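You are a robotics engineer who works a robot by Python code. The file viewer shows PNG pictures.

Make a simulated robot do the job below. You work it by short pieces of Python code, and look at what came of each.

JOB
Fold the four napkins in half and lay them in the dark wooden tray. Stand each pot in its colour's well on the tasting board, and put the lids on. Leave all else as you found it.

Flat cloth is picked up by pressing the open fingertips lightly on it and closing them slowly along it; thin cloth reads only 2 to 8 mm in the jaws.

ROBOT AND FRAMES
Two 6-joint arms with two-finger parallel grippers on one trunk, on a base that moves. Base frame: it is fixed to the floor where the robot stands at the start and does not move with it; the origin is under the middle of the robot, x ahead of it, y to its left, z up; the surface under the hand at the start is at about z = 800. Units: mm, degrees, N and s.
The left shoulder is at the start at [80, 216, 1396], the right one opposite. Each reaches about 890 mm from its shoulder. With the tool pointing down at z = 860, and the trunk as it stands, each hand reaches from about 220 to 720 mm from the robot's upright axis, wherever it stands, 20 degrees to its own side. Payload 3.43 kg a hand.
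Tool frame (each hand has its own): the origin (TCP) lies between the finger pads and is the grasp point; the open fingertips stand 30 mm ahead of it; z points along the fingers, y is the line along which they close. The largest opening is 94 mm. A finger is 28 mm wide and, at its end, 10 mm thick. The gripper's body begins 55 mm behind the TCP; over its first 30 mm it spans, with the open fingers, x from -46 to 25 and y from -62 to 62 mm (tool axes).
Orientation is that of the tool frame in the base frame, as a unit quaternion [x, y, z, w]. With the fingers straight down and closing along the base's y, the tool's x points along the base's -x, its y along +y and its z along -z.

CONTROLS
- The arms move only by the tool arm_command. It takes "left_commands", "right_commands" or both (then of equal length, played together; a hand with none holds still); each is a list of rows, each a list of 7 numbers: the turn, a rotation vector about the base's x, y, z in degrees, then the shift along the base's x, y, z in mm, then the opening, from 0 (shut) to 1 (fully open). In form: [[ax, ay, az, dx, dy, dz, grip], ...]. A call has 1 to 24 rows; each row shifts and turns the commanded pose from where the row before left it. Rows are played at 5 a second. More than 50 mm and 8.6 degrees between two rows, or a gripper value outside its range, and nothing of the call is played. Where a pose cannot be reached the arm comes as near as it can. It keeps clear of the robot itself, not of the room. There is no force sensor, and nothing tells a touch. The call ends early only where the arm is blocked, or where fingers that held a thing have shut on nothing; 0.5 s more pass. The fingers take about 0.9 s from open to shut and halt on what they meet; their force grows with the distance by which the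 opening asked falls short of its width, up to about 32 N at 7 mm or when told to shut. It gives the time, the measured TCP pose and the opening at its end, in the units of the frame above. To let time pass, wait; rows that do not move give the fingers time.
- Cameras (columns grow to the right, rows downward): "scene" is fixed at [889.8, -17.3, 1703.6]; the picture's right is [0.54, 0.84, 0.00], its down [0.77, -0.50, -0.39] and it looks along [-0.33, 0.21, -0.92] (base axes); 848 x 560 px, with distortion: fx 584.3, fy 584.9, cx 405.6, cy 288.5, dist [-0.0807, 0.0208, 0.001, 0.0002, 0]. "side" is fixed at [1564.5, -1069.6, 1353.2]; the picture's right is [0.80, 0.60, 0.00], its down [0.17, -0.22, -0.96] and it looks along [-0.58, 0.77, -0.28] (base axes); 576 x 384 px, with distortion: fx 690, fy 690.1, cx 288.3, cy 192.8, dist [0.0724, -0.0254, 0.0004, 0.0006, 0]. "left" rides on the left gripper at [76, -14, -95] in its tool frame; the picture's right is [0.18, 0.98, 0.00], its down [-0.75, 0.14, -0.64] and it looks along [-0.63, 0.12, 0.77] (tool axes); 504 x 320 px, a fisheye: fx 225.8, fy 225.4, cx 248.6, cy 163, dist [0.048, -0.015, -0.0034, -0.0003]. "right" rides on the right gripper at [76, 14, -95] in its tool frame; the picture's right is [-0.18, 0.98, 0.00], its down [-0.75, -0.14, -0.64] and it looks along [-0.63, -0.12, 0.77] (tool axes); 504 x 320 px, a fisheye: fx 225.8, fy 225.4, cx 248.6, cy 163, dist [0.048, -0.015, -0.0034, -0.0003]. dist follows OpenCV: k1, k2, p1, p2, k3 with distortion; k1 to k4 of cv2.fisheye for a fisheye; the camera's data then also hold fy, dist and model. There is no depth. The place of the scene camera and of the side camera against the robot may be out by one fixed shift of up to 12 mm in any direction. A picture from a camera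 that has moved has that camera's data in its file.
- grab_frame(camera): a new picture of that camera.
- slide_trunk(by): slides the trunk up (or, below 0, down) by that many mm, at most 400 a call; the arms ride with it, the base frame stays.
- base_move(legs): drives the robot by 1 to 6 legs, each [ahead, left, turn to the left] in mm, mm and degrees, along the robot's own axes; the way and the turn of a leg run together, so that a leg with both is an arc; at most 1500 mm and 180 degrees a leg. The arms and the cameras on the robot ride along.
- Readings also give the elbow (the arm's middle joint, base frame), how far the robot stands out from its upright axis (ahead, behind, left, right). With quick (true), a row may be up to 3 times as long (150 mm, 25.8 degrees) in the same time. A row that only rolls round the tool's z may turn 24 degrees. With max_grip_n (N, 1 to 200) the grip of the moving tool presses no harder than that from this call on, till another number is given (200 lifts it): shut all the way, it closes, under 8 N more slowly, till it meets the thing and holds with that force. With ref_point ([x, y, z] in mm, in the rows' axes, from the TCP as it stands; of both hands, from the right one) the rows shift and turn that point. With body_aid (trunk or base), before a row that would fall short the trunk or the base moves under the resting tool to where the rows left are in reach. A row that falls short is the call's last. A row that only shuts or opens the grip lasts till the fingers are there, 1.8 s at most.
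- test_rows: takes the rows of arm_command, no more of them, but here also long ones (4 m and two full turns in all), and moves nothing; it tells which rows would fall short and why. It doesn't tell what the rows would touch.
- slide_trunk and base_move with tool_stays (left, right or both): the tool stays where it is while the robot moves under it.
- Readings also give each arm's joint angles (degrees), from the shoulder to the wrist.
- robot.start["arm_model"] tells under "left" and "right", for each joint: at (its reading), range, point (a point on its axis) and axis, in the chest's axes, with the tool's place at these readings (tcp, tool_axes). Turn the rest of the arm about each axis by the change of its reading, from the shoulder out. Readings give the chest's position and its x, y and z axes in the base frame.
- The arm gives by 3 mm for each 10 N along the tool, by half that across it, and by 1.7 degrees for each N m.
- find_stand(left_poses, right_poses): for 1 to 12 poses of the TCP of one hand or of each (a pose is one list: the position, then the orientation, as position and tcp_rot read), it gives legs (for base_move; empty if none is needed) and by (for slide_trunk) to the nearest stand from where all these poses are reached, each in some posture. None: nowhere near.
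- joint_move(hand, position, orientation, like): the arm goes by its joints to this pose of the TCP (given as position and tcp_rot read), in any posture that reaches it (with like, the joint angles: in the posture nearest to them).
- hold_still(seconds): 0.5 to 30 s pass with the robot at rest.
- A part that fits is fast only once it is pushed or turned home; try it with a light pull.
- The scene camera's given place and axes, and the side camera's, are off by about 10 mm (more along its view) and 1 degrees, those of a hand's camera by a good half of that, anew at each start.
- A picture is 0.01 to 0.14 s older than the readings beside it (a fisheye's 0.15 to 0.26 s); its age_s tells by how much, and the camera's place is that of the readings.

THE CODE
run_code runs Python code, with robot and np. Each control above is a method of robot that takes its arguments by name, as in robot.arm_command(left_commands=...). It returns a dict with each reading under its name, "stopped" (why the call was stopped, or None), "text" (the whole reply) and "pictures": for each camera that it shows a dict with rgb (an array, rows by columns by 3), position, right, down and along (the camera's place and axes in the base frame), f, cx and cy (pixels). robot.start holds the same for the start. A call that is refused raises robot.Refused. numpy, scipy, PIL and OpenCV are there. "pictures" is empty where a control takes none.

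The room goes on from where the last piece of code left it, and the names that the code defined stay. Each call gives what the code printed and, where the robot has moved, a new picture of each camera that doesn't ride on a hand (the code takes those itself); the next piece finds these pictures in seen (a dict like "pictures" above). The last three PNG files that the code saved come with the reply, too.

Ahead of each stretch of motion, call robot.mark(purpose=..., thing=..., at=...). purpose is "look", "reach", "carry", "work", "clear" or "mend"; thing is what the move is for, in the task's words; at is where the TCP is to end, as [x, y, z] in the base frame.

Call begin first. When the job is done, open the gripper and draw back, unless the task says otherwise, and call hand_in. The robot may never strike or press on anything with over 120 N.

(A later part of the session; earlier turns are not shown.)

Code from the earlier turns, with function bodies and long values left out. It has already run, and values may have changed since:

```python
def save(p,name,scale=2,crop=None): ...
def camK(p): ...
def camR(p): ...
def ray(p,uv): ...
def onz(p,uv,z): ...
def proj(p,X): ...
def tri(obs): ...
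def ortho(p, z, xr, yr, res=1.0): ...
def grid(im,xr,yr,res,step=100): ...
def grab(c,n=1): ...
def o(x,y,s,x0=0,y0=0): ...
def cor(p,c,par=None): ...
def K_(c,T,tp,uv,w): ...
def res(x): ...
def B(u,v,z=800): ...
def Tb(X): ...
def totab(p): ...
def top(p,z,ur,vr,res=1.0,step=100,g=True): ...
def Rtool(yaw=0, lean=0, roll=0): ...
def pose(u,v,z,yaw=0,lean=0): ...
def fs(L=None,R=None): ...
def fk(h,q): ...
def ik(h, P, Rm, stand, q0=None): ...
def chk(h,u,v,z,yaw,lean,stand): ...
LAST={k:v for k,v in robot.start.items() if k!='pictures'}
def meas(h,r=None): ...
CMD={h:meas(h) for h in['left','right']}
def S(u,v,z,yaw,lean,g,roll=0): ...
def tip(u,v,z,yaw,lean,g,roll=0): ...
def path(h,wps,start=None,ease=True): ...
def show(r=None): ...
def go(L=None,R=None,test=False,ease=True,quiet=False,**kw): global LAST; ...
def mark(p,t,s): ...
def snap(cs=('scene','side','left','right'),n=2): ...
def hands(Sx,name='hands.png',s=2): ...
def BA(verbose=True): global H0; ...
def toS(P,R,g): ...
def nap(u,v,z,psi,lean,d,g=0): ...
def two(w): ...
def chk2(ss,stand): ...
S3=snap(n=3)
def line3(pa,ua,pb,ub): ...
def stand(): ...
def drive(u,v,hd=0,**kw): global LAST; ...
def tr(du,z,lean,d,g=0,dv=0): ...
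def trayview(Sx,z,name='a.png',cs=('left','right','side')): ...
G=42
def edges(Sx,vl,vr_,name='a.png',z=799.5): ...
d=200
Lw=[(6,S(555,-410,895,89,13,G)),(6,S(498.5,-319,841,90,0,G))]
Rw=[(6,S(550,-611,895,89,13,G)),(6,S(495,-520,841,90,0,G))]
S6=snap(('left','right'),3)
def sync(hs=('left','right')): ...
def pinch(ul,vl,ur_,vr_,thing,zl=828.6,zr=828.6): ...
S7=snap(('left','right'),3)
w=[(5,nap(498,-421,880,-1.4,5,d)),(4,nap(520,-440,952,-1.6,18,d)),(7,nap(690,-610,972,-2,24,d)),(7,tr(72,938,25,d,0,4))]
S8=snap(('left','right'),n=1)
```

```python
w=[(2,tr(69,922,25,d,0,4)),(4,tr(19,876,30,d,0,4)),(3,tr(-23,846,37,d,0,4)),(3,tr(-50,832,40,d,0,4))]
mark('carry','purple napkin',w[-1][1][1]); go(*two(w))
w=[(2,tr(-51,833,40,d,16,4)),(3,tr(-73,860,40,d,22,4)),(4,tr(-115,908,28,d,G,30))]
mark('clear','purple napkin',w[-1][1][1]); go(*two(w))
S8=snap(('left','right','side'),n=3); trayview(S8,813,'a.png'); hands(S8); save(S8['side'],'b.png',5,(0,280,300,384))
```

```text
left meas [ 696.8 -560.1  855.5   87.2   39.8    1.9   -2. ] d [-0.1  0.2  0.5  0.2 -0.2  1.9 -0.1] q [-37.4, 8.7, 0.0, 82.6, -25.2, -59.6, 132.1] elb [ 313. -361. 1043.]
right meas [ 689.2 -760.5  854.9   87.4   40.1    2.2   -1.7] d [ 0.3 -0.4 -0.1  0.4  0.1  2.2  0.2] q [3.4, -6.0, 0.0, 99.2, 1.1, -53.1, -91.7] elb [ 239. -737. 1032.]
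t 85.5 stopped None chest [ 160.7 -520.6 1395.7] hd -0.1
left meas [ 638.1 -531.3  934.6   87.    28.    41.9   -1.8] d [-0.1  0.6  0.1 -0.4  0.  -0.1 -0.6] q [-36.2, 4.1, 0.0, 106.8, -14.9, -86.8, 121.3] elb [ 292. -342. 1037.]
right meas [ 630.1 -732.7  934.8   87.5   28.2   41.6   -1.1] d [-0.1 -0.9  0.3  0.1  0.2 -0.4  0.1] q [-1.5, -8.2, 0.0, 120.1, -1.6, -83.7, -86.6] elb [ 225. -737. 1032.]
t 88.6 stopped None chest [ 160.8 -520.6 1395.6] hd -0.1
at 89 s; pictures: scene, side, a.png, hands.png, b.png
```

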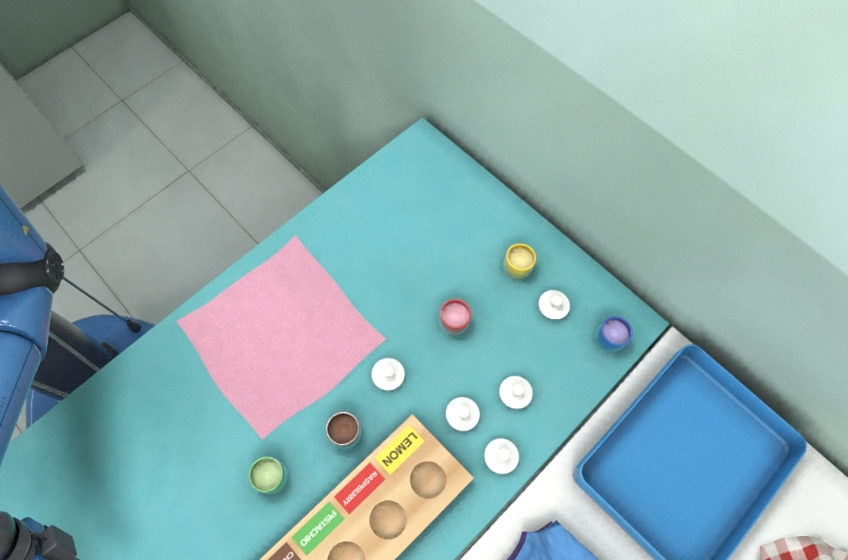

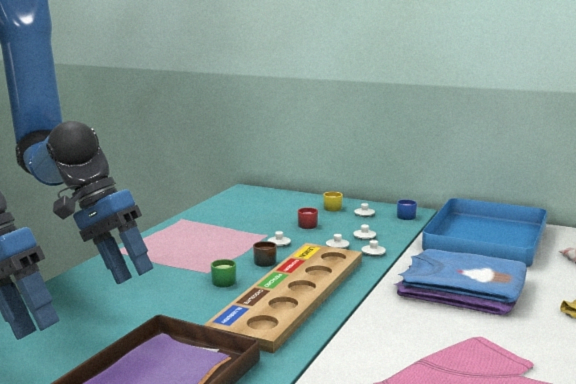

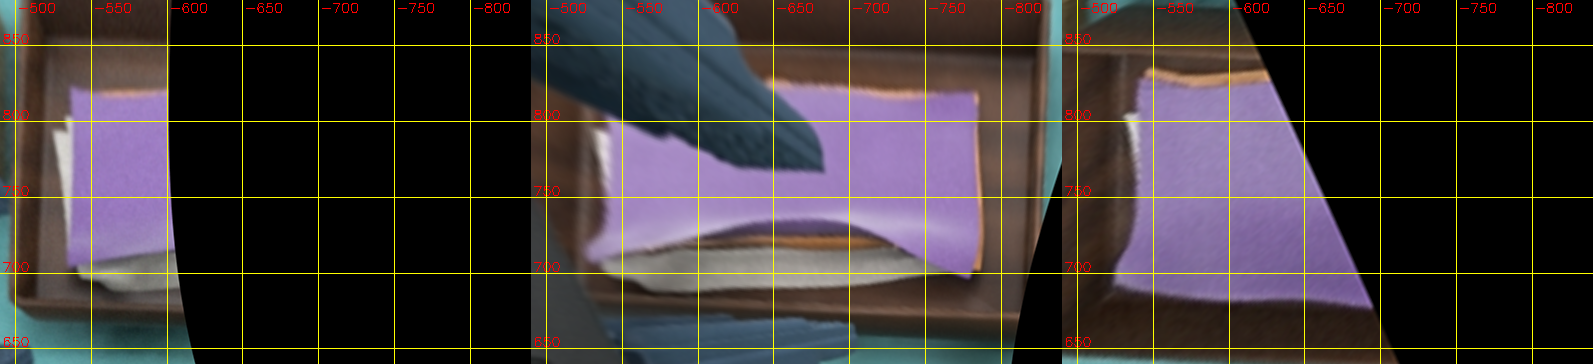

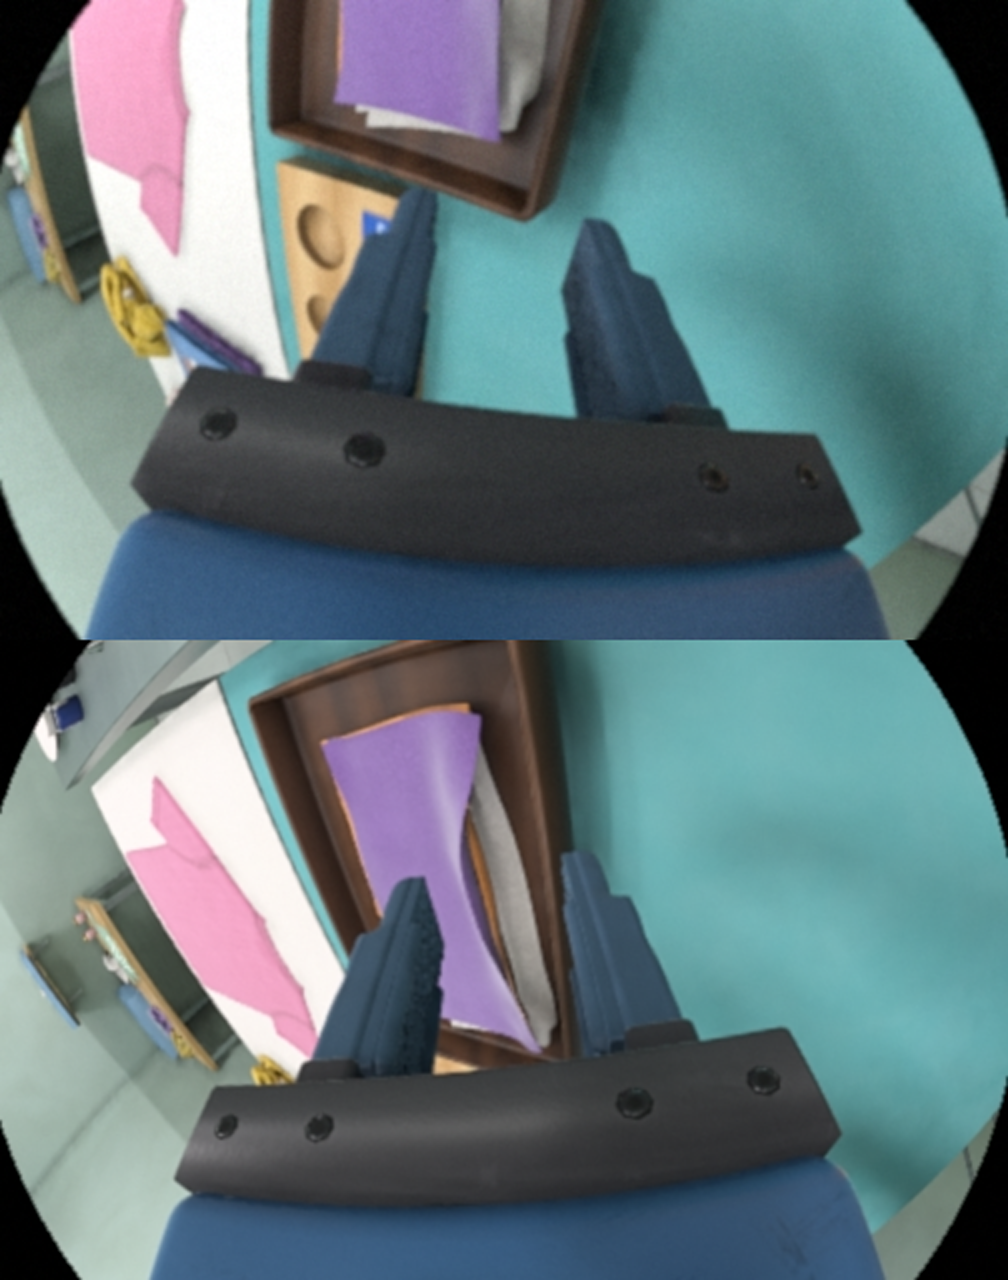

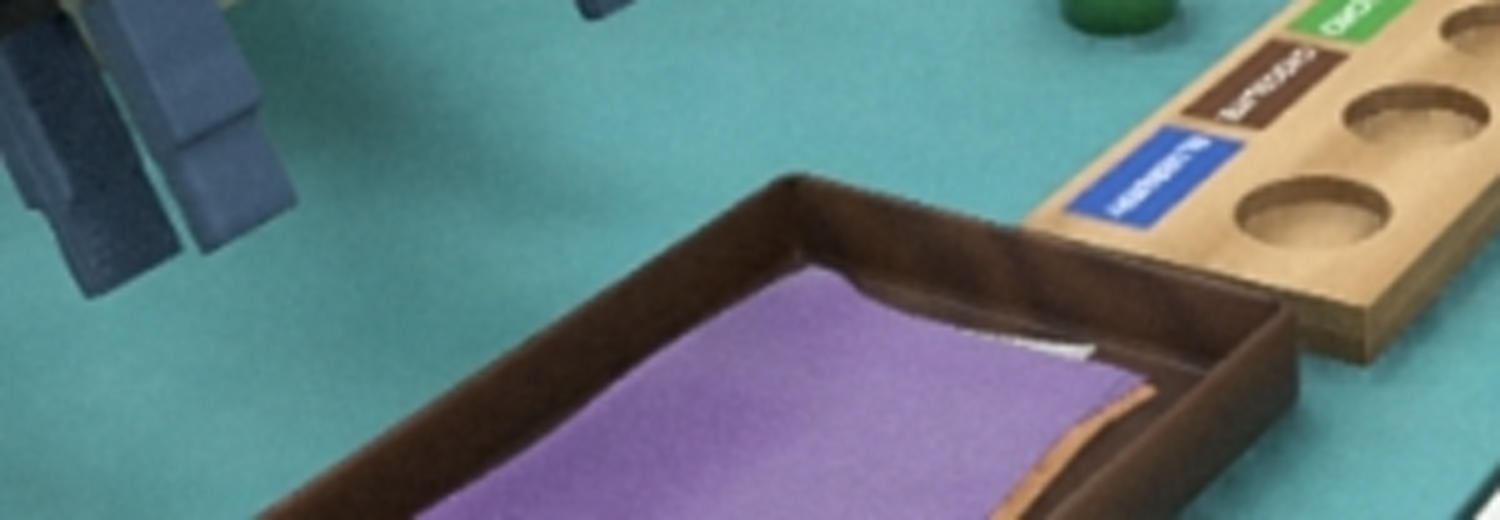

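```python
mark('reach','pink napkin',S(502,-30,829,0,0,0))
drive(160,-250,0)
S9=snap(('left','right','scene'),n=3); S9r=dict(LAST)
YP=87.3
Lw=[(6,S(555,-135,897,87.3,13,G)),(6,S(502,-30,841,YP,0,G))]
Rw=[(6,S(545,-336,897,87.3,13,G)),(6,S(491,-231,841,YP,0,G))]
go(Lw,Rw)
S6=snap(('left','right'),3); edges(S6,-30,-231); hands(S9)
```

```text
[ -1. 271.] 0.0 [208.6, -213.0, 11.6] 
left meas [ 637.6 -261.3  935.1   87.1   27.8   41.9   -1.4] d [ 0.   0.   0.   0.   0.  -0.1  0. ] q [-36.2, 4.5, 0.0, 106.5, -15.0, -87.4, 121.2] elb [ 292.  -74. 1037.]
right meas [ 629.8 -462.2  934.7   87.7   28.2   41.6   -1. ] d [ 0.   0.   0.   0.   0.  -0.4  0. ] q [-1.5, -8.2, 0.0, 120.0, -1.6, -83.7, -86.6] elb [ 225. -467. 1032.]
t 91.3 stopped None chest [ 159.8 -250.9 1395.7] hd 0.0
left meas [502.3 -30.3 841.3  87.3   0.1  41.9  -0.1] d [ 0.3 -0.3  0.3  0.   0.1 -0.1 -0.1] q [1.3, -14.9, 0.0, 113.4, 0.1, -98.4, 86.0] elb [ 182.  -38. 1036.]
right meas [ 490.8 -231.2  840.8   87.3    0.1   41.6   -0.1] d [-0.2 -0.2 -0.2  0.   0.1 -0.4 -0.1] q [-43.3, -1.9, 0.0, 101.0, -0.1, -99.1, -44.0] elb [ 258. -450. 1032.]
t 94.1 stopped None chest [ 159.9 -251.6 1395.7] hd -0.01
left [[-40.0, 382.5, 626.0, 504.2], [-30.0, 382.5, 626.2, 504.4], [-20.0, 381.5, 626.5, 504.0]]
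right [[-241.0, 365.8, 614.2, 490.0], [-231.0, 366.8, 614.8, 490.8], [-221.0, 368.8, 615.2, 492.0]]
at 94 s; pictures: scene, side, a.png, hands.png
```

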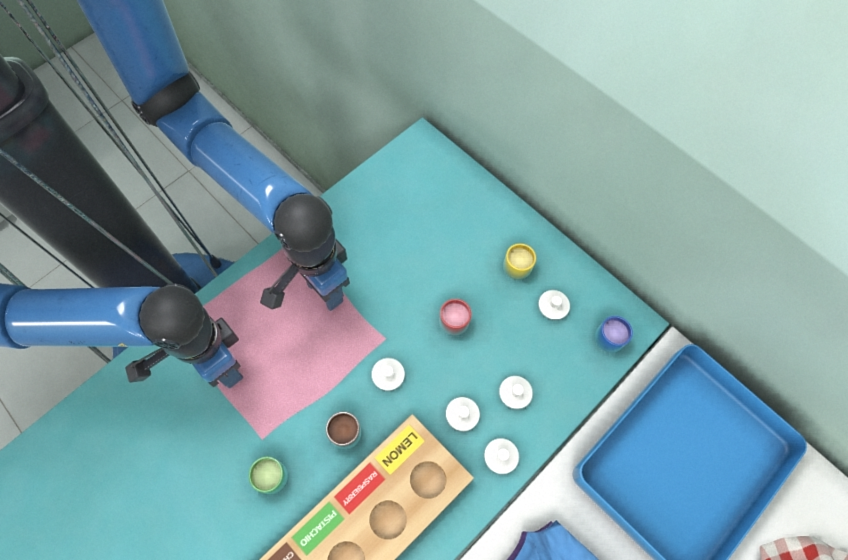

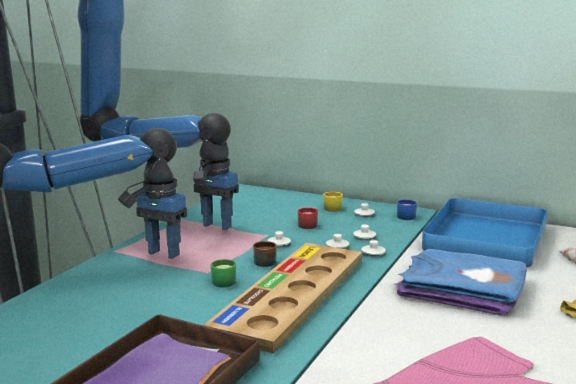

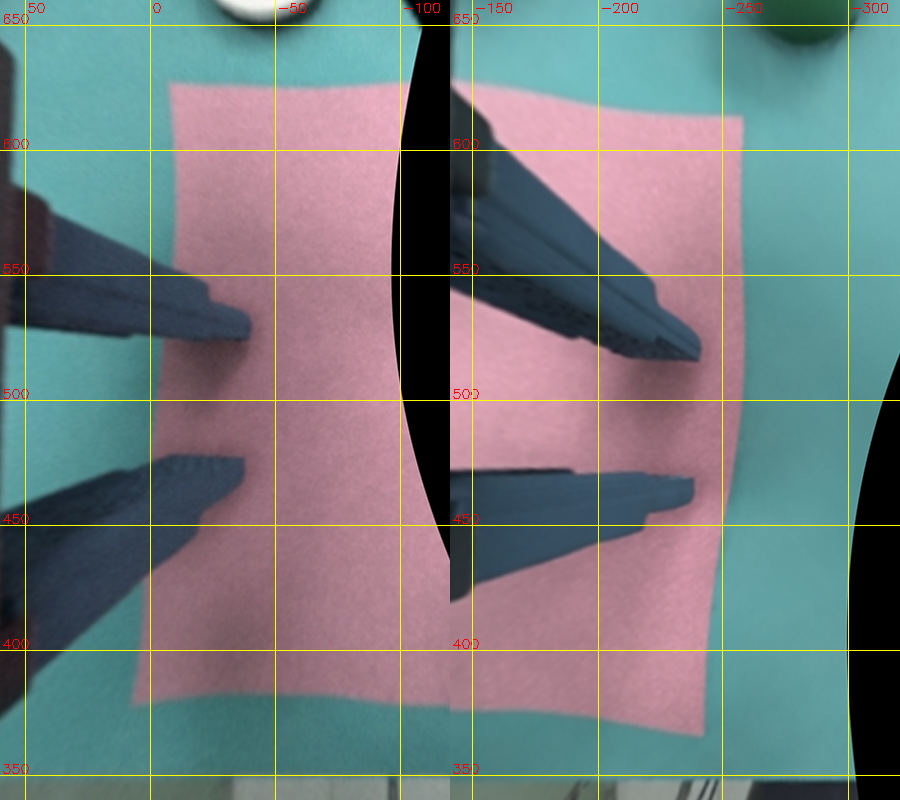

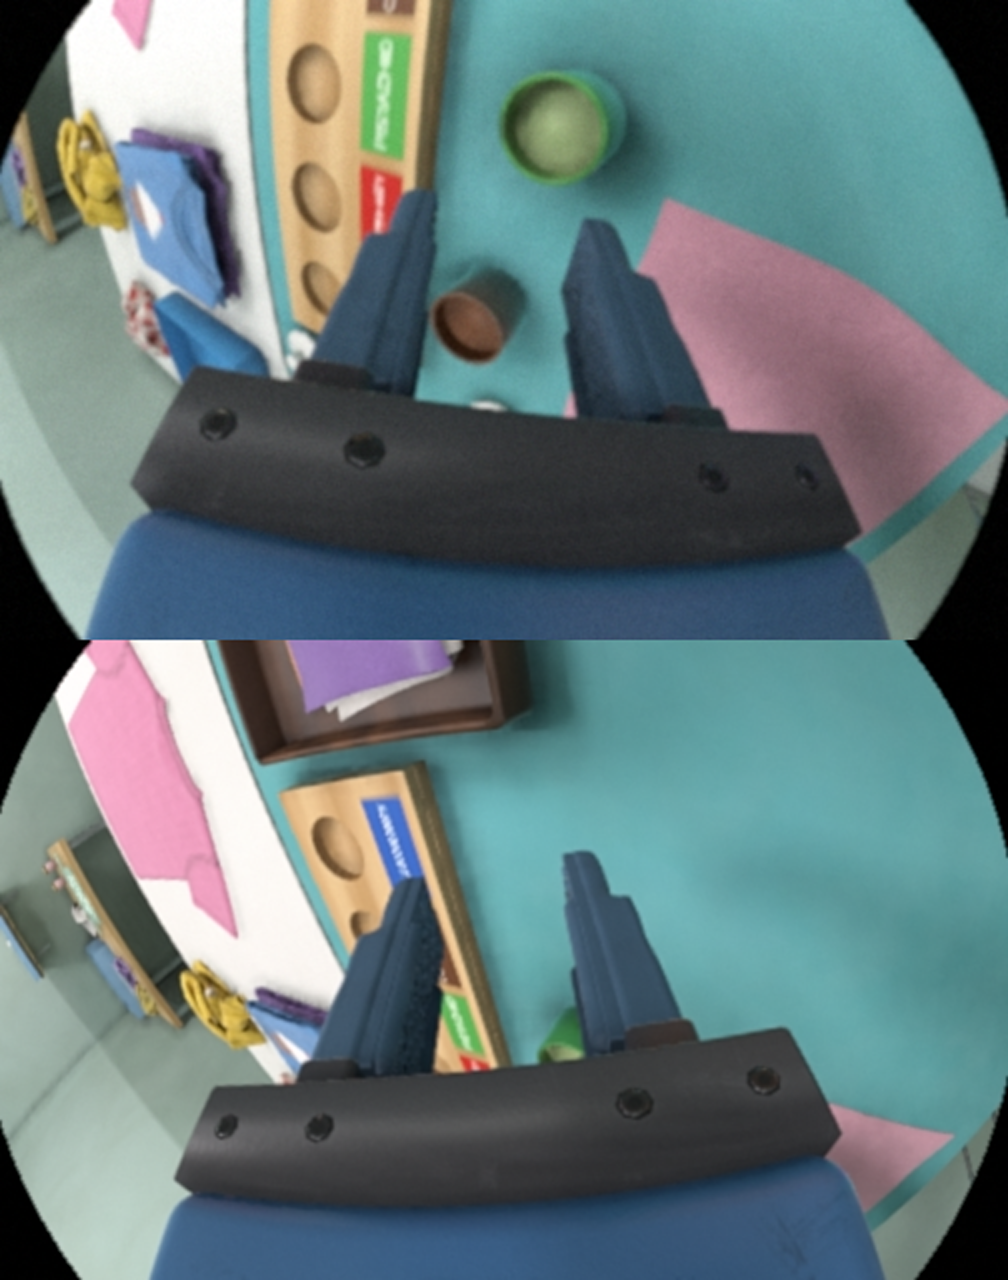

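```python
f=lambda u,v,z:[(3,S(u,v,z,YP,0,G)),(4,S(u,v,z,YP,0,13)),(1,S(u,v,z,YP,0,0))]
mark('work','pink napkin',S(503.3,-30,828.6,0,0,0)); go(f(503.3,-30,828.5),f(491.5,-230.5,828.8))
S7=snap(('left','right'),3); edges(S7,-30,-231)
```

```text
left meas [503.7 -31.1 831.   87.4   0.3   2.2   0.1] d [ 0.4 -1.1  2.5  0.1  0.3  2.2  0.1] q [1.0, -14.7, 0.0, 111.3, -0.1, -96.4, 86.3] elb [ 183.  -37. 1036.]
right meas [ 491.  -230.7  831.2   87.3   -0.2    1.9    0.1] d [-0.5 -0.2  2.4  0.  -0.2  1.9  0.1] q [-43.1, -1.7, 0.0, 99.0, 0.2, -97.4, -44.2] elb [ 259. -449. 1033.]
t 102.5 stopped None chest [ 158.8 -251.7 1395.7] hd -0.0
left [[-40.0, 395.2, 612.8, 504.0], [-30.0, 394.8, 613.0, 503.9], [-20.0, 393.5, 613.2, 503.4]]
right [[-241.0, 381.5, 600.2, 490.9], [-231.0, 382.8, 600.8, 491.8], [-221.0, 384.5, 601.5, 493.0]]
at 103 s; pictures: scene, side, a.png
```

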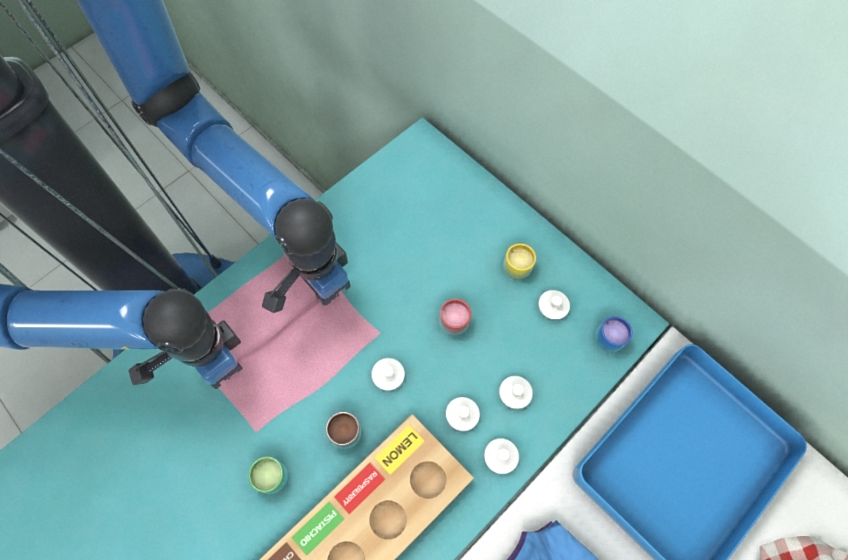

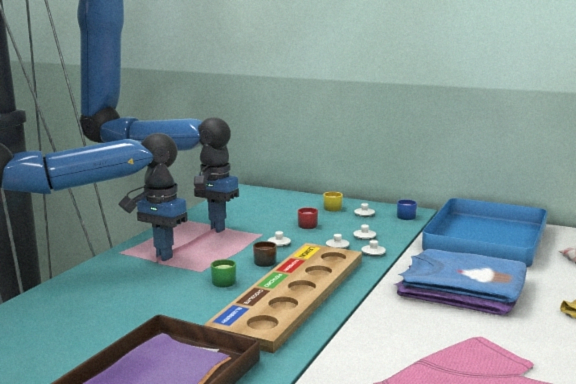

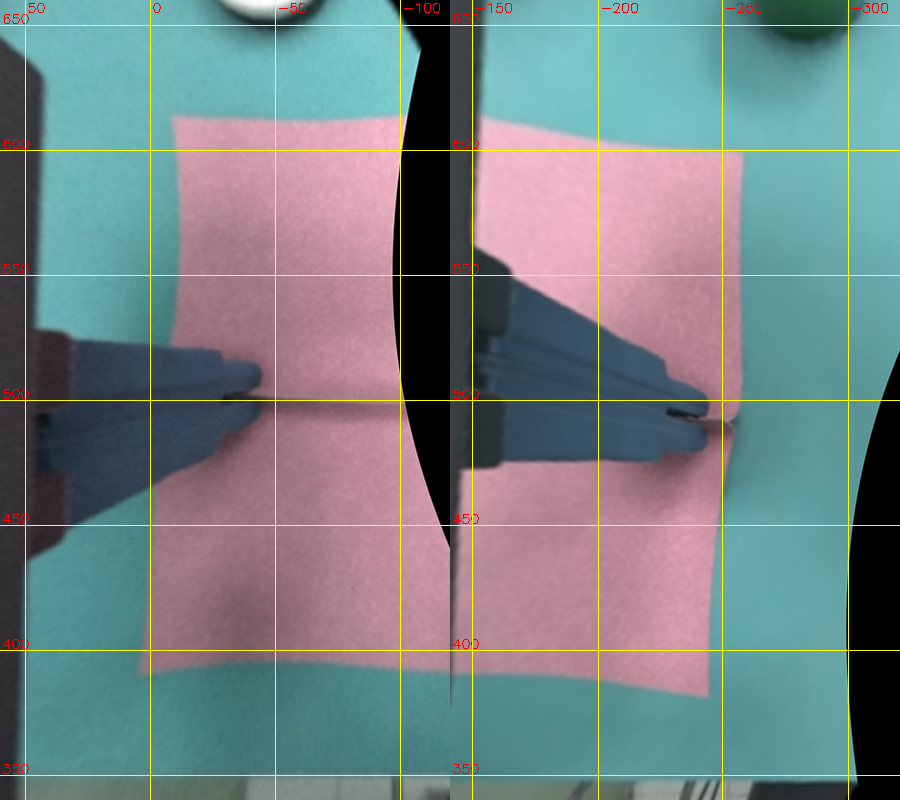

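```python
w=[(5,nap(497.5,-131,880,-3.2,5,d)),(4,nap(508,-155,955,-3,18,d)),(10,nap(620,-392,975,-2.3,24,d))]
mark('work','pink napkin',w[-1][1][1]); go(*two(w))
assert LAST['left_width']>1.2 and LAST['right_width']>1.2
mark('carry','pink napkin',S(610,-762,1000,0,0,0))
drive(160,-520,0)
S8=snap(('left','right','side'),n=2);hands(S8); trayview(S8,815)
```

```text
left meas [ 611.9 -292.  1002.5   87.1   23.9    2.2   -1.1] d [ 0.1 -0.4  0.1 -0.4 -0.1  2.2 -0.1] q [-41.1, 10.0, 0.0, 113.6, -15.1, -104.1, 122.3] elb [ 314. -101. 1045.]
right meas [ 603.9 -492.5 1002.8   87.5   23.9    1.9   -1. ] d [ 0.1 -1.   0.4 -0.  -0.1  1.9 -0. ] q [4.5, -5.1, 0.0, 131.5, 0.9, -102.5, -91.8] elb [ 244. -467. 1032.]
t 106.9 stopped None chest [ 159.7 -251.5 1395.7] hd -0.0
[   0. -268.] 0.0 [263.1, -478.9, 11.5] 
left meas [ 612.1 -563.5 1002.3   87.1   23.9    2.2   -1.1] d [0.  0.  0.  0.  0.  2.2 0. ] q [-41.1, 9.9, 0.0, 113.7, -15.1, -104.1, 122.3] elb [ 314. -371. 1045.]
right meas [ 603.9 -764.  1002.4   87.5   23.8    1.9   -0.9] d [0.  0.  0.  0.  0.  1.9 0. ] q [4.5, -5.1, 0.0, 131.6, 0.9, -102.5, -91.8] elb [ 244. -738. 1032.]
t 109.6 stopped None chest [ 160.  -523.5 1395.7] hd -0.03
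at 110 s; pictures: scene, side, hands.png, a.png
```

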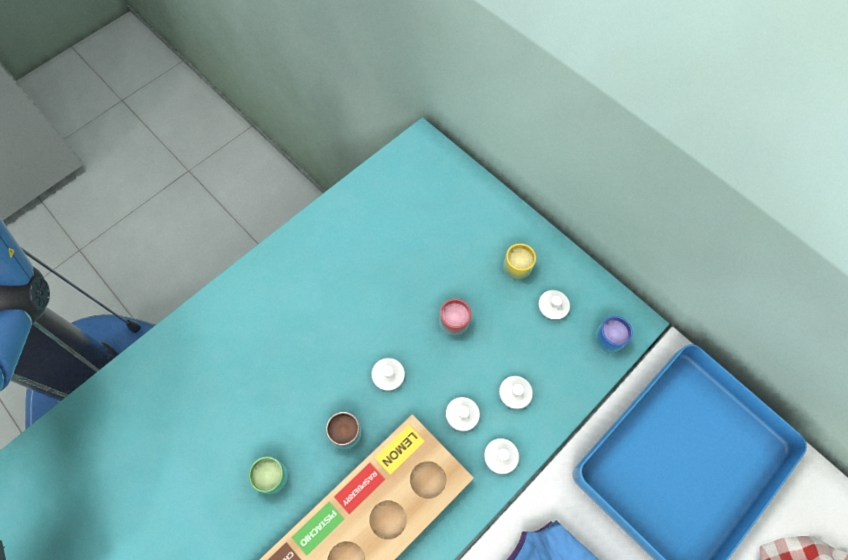

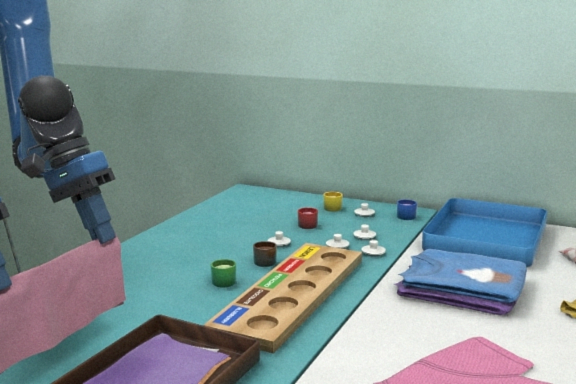

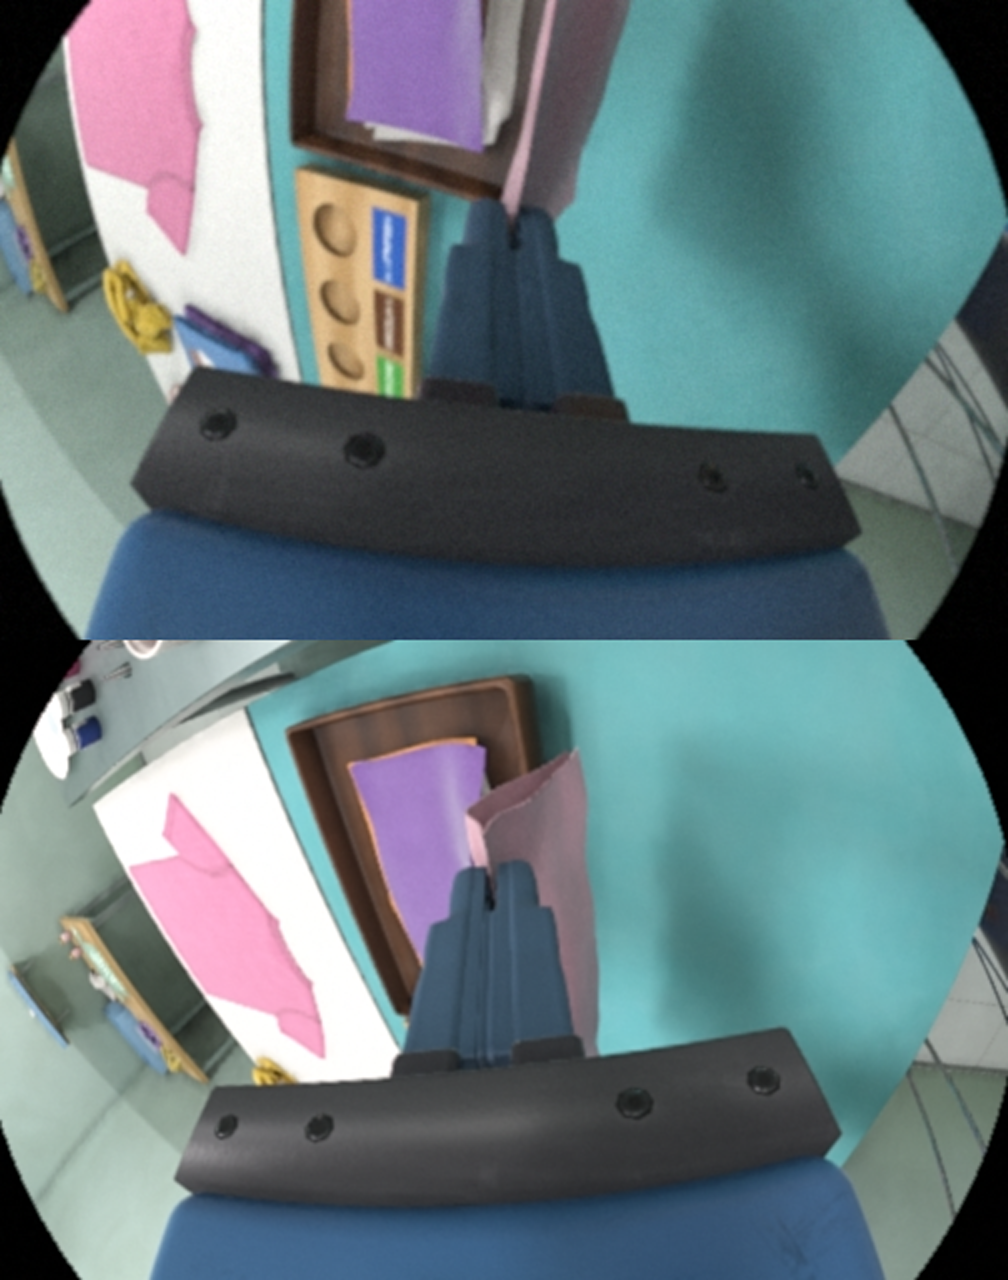

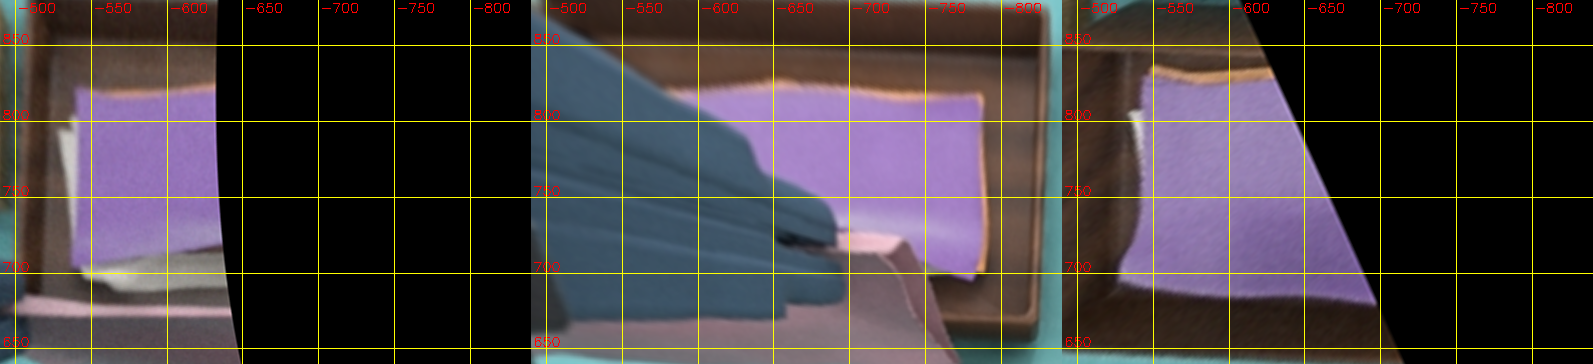

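```python
w=[(4,tr(-25,974,25,d,0,3)),(4,tr(48,942,25,d,0,3)),(2,tr(45,926,25,d,0,3)),(4,tr(-4,882,30,d,0,3)),(3,tr(-44,855,37,d,0,3)),(3,tr(-68,843,40,d,0,3))]
mark('carry','pink napkin',w[-1][1][1]); go(*two(w))
w=[(2,tr(-69,844,40,d,16,3)),(3,tr(-90,870,40,d,22,3)),(4,tr(-125,915,28,d,55,30))]
mark('clear','pink napkin',w[-1][1][1]); go(*two(w))
S8=snap(('left','right','side'),n=3); trayview(S8,817,'a.png'); hands(S8); save(S8['side'],'b.png',5,(0,280,300,384))
```

```text
left meas [ 678.2 -559.1  866.5   87.    39.9    2.2   -2.1] d [-0.7  1.5  0.5 -0.  -0.   2.2 -0.2] q [-38.9, 6.0, 0.0, 87.9, -25.6, -62.3, 132.3] elb [ 298. -353. 1039.]
right meas [ 670.8 -759.2  866.9   87.    40.3    1.9   -1.9] d [-0.1  1.3  0.9  0.   0.3  1.9 -0. ] q [3.1, -9.1, 0.0, 104.2, 0.7, -54.8, -91.0] elb [ 219. -737. 1032.]
t 114.1 stopped None chest [ 159.9 -521.9 1395.7] hd -0.01
left meas [ 628.1 -529.6  942.    87.    27.8   55.4   -1.5] d [-0.2  1.9  0.5 -0.4 -0.2  0.4 -0.3] q [-36.8, 3.3, 0.0, 109.3, -15.1, -89.0, 121.4] elb [ 286. -341. 1036.]
right meas [ 620.6 -730.   942.5   87.1   27.9   55.    -1.4] d [ 0.4  1.4  1.  -0.3 -0.1  0.  -0.2] q [-2.4, -9.2, 0.0, 122.5, -2.4, -85.5, -85.5] elb [ 219. -739. 1032.]
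t 117.0 stopped None chest [ 160.1 -521.9 1395.6] hd -0.01
at 117 s; pictures: scene, side, a.png, hands.png, b.png
```

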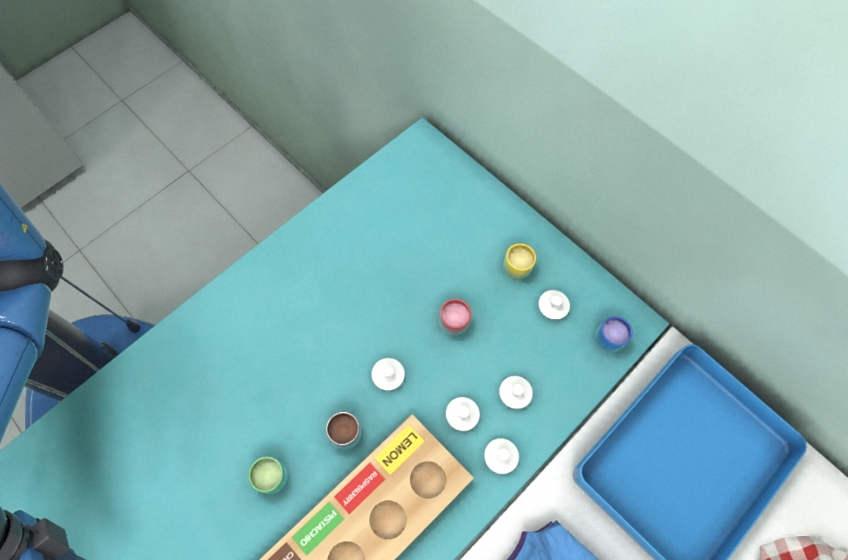

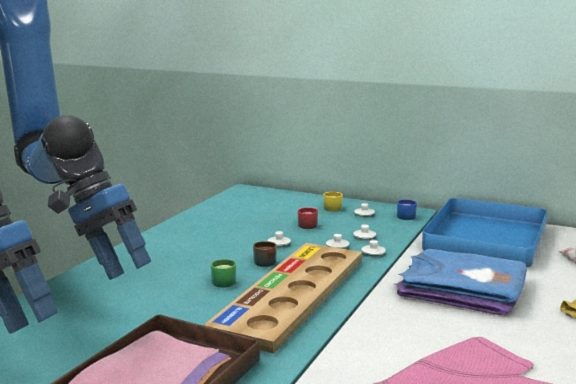

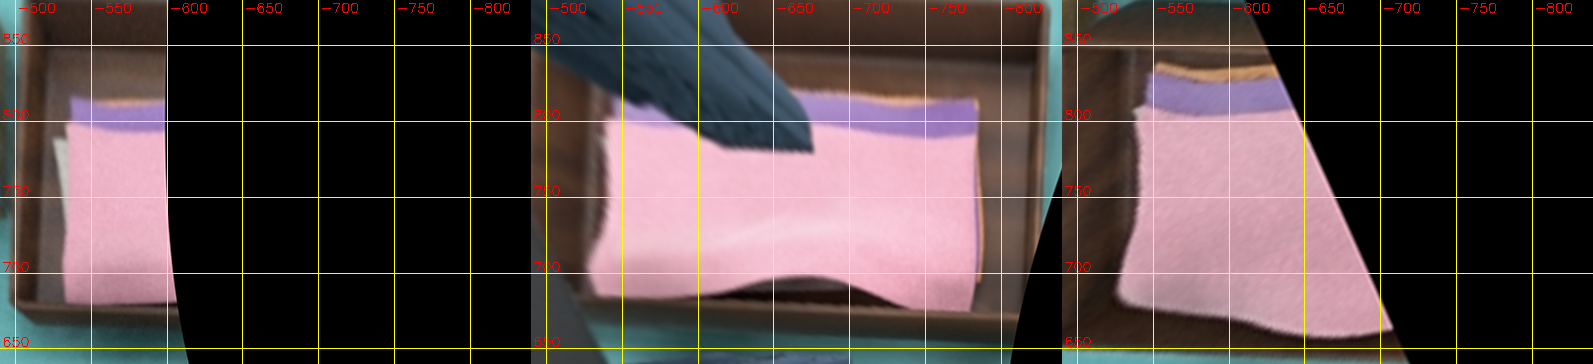

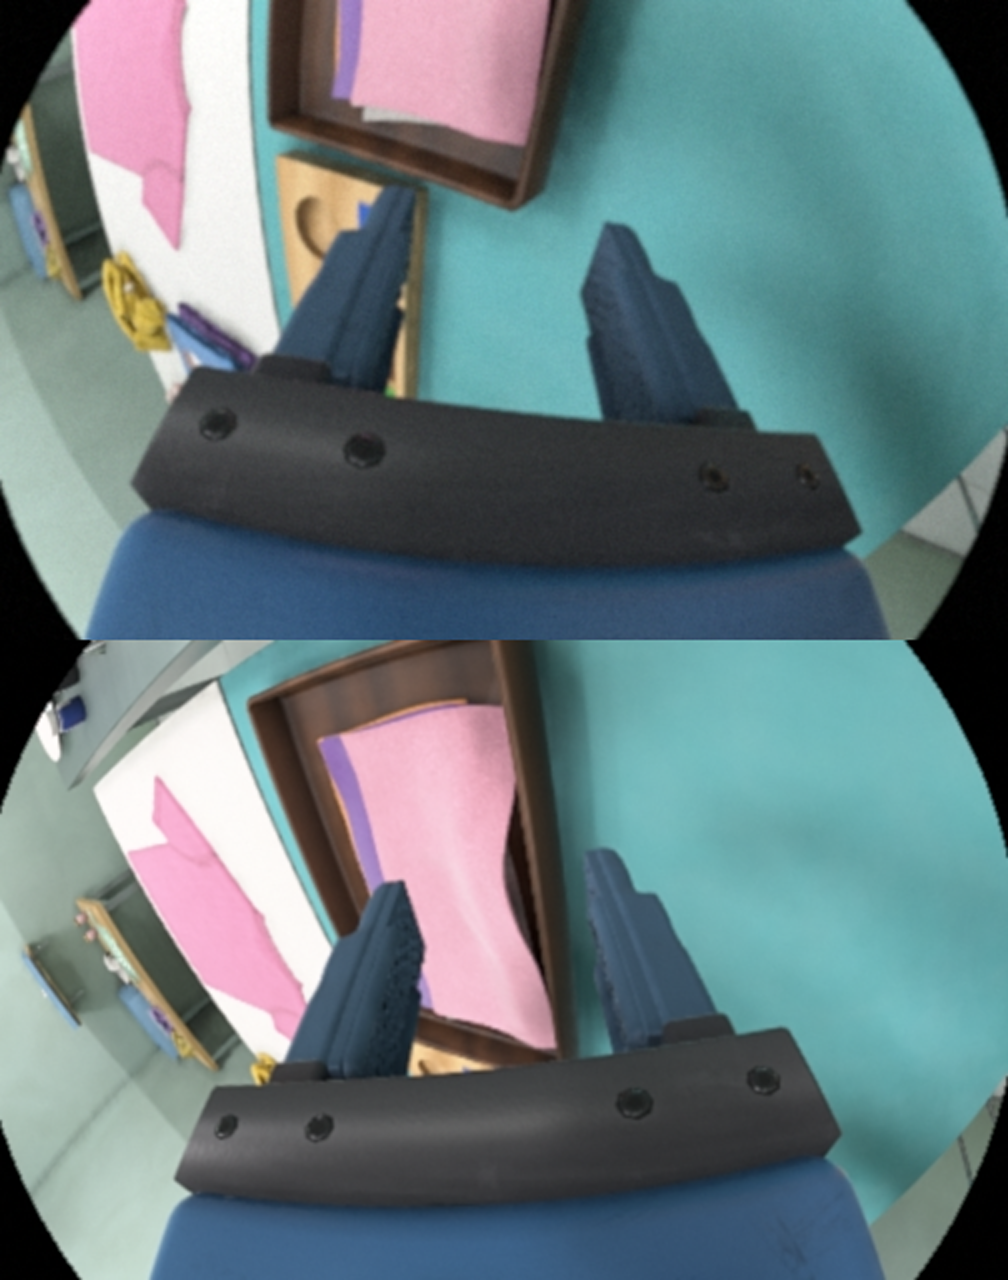

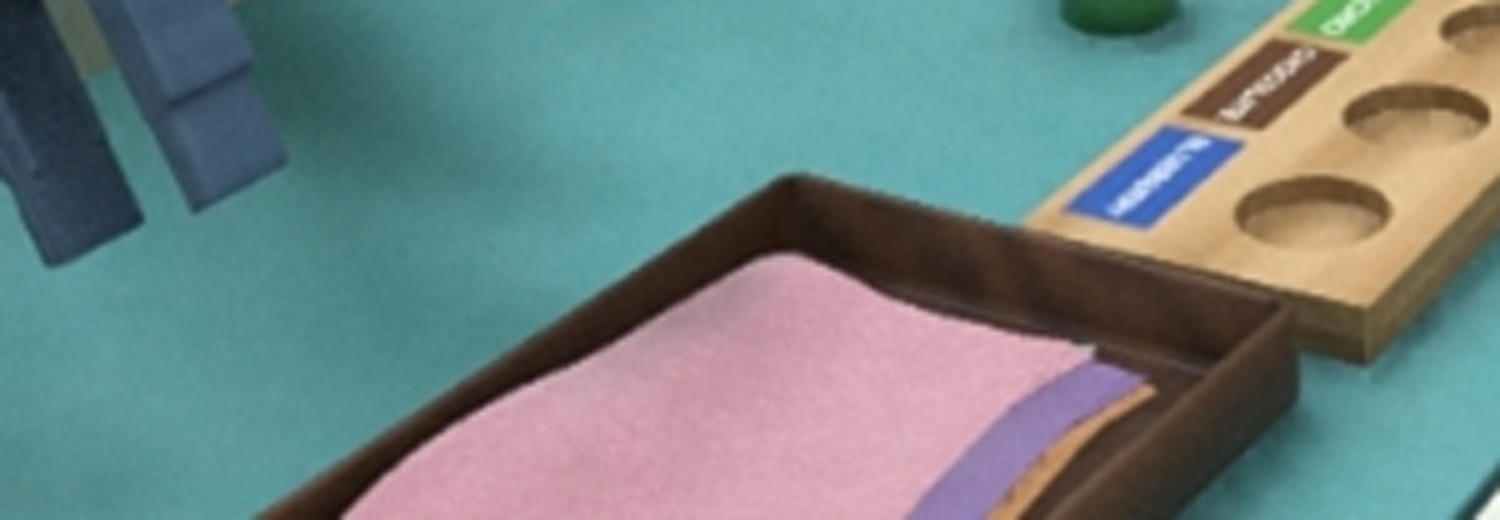

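```python
SA={c:grab(c,10) for c in['scene','side']}
save(SA['scene'],'a.png',4,(230,225,650,560))
save(SA['side'],'b.png',7,(200,180,430,350))
```

```text
at 117 s; pictures: a.png, b.png
```

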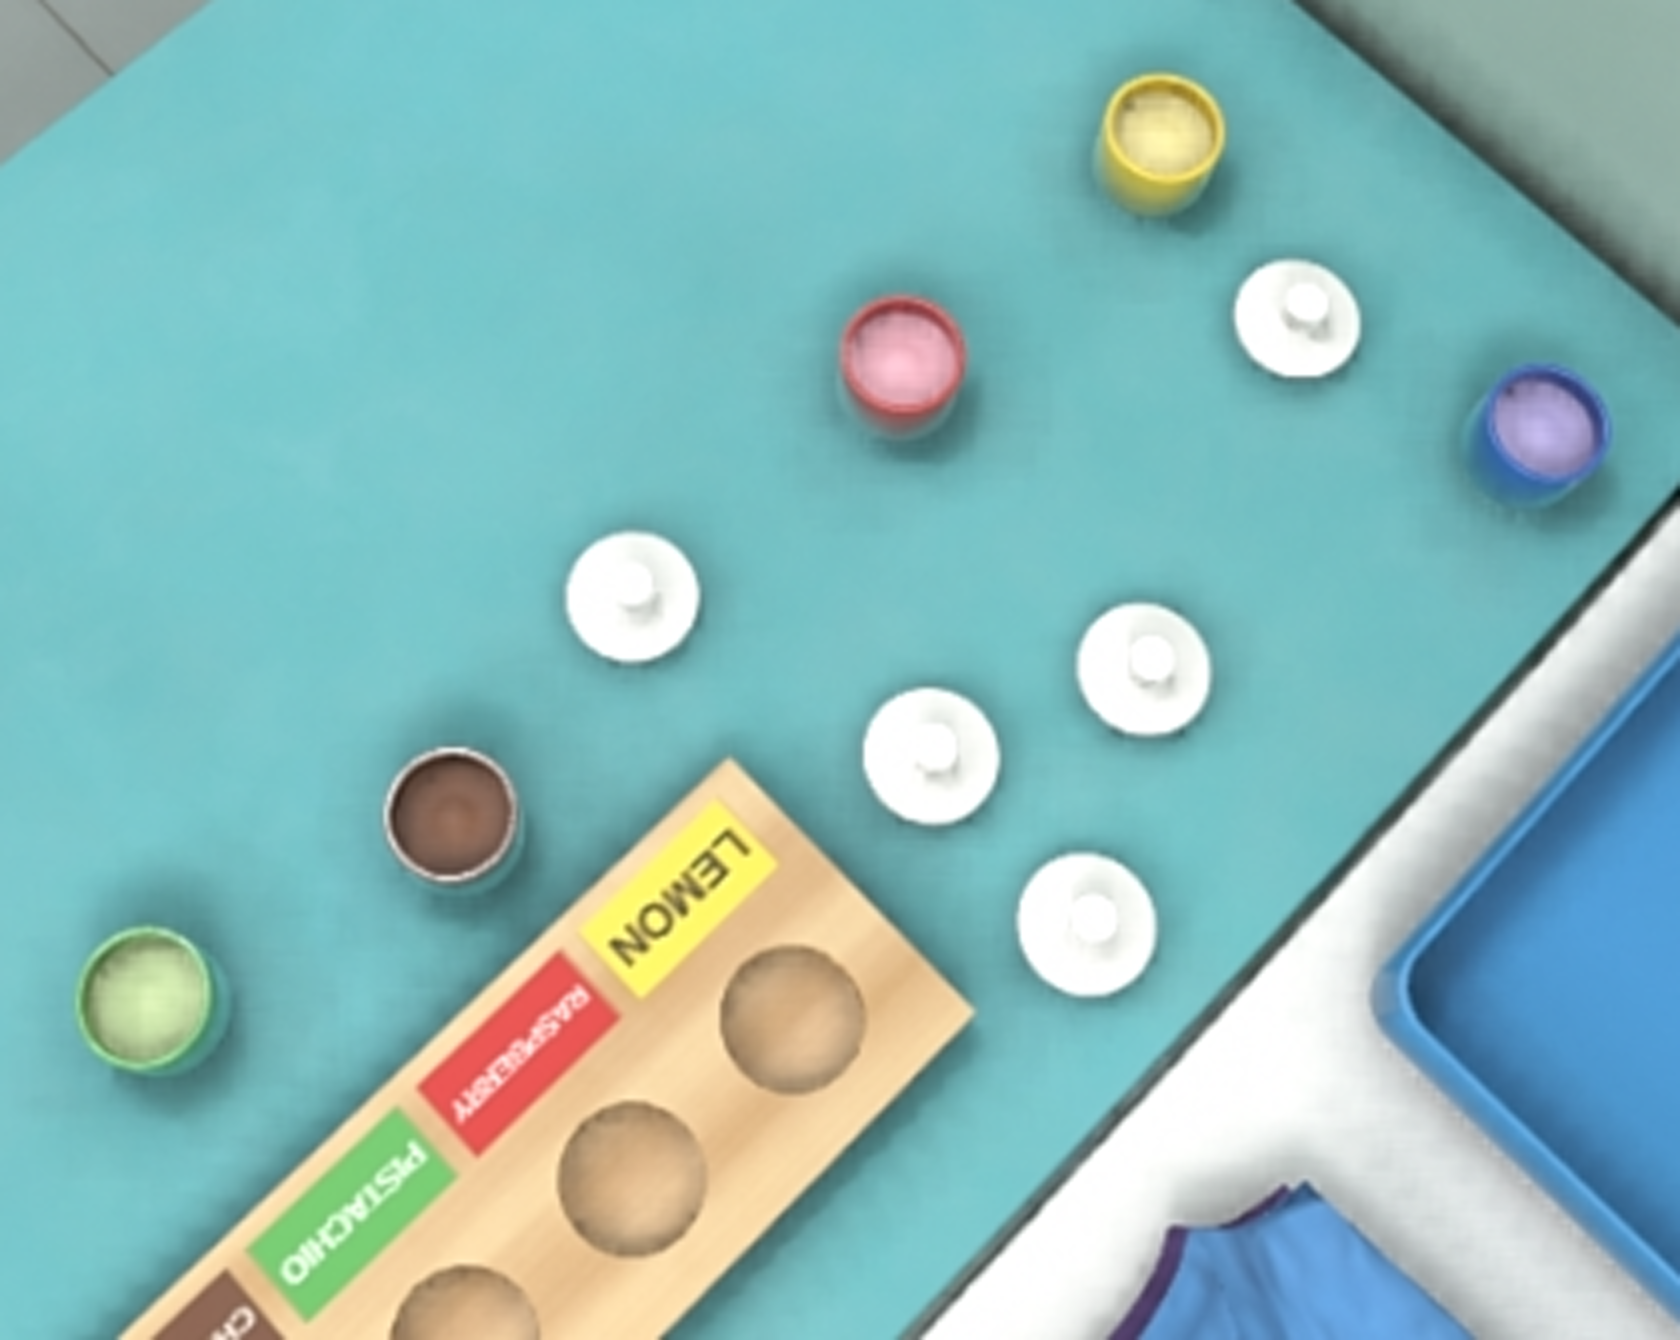

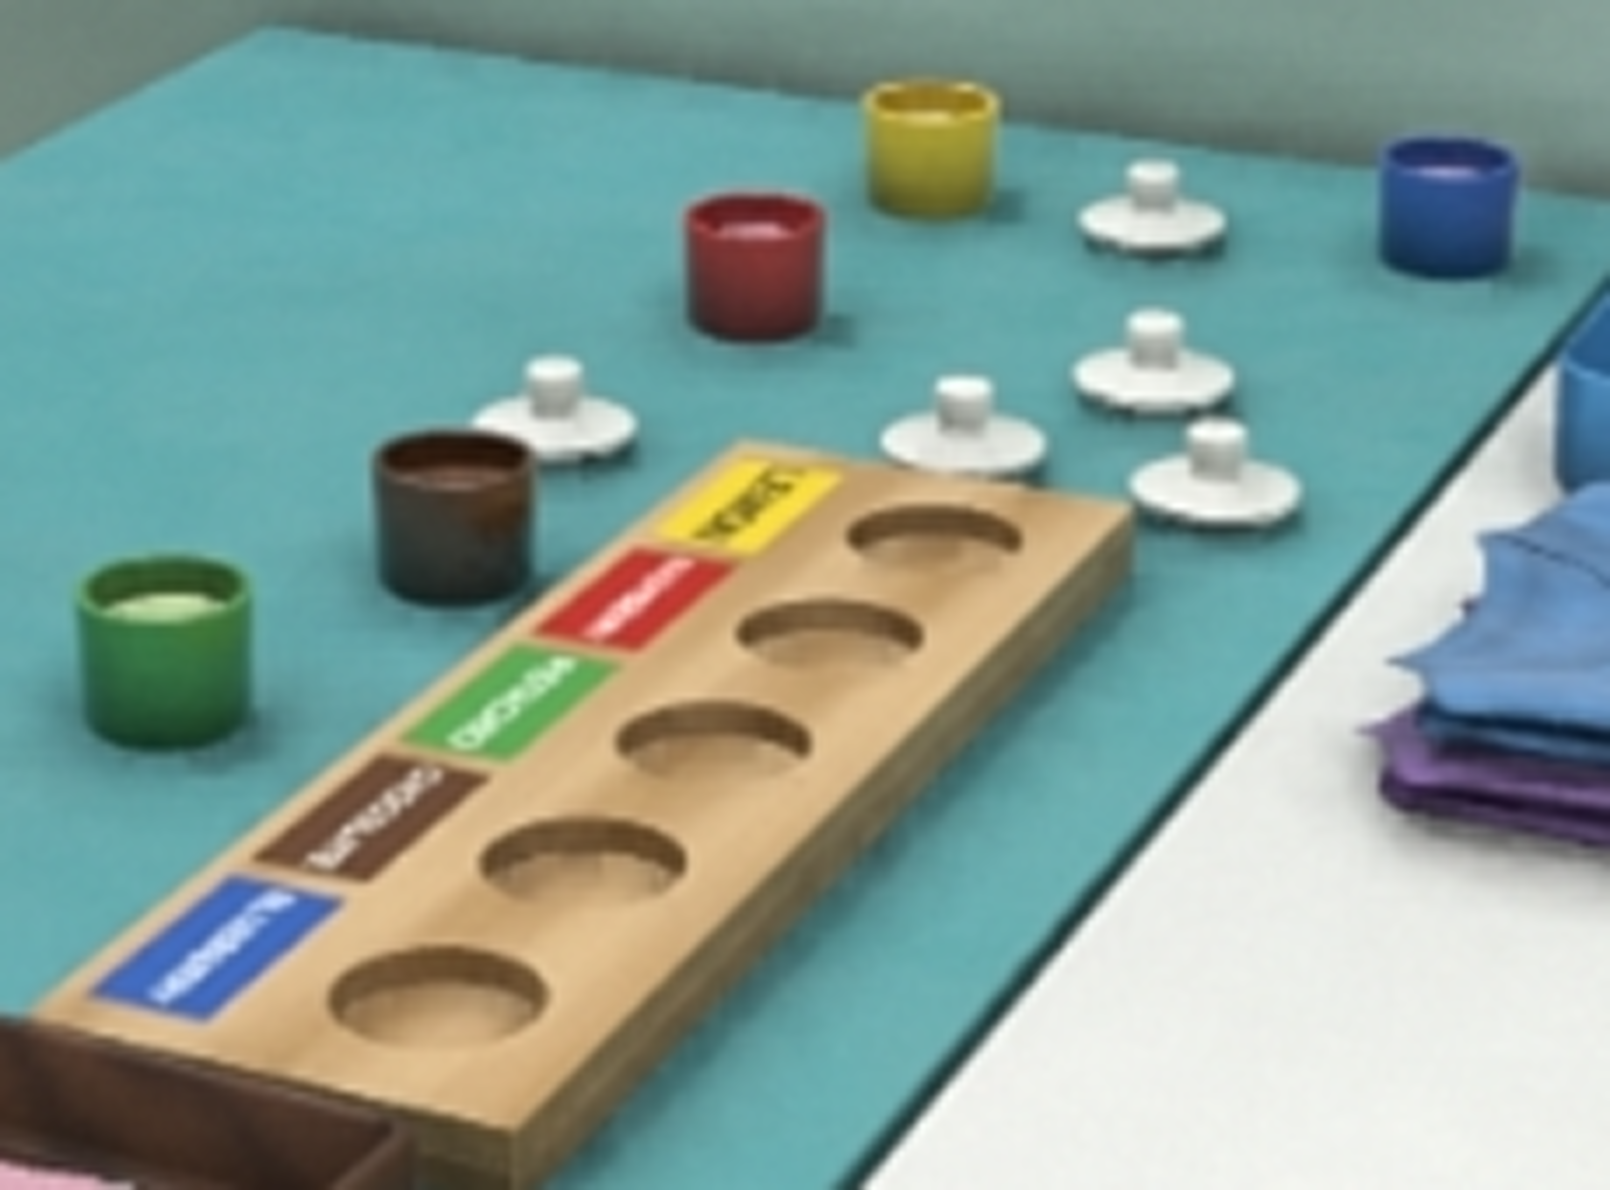

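```python
save(S9['left'],'a.png',6,(120,0,360,200))
save(S9['right'],'b.png',6,(120,40,340,220))
save(S3['right'],'c.png',6,(70,30,250,220))
```

```text
at 117 s; pictures: a.png, b.png, c.png
```

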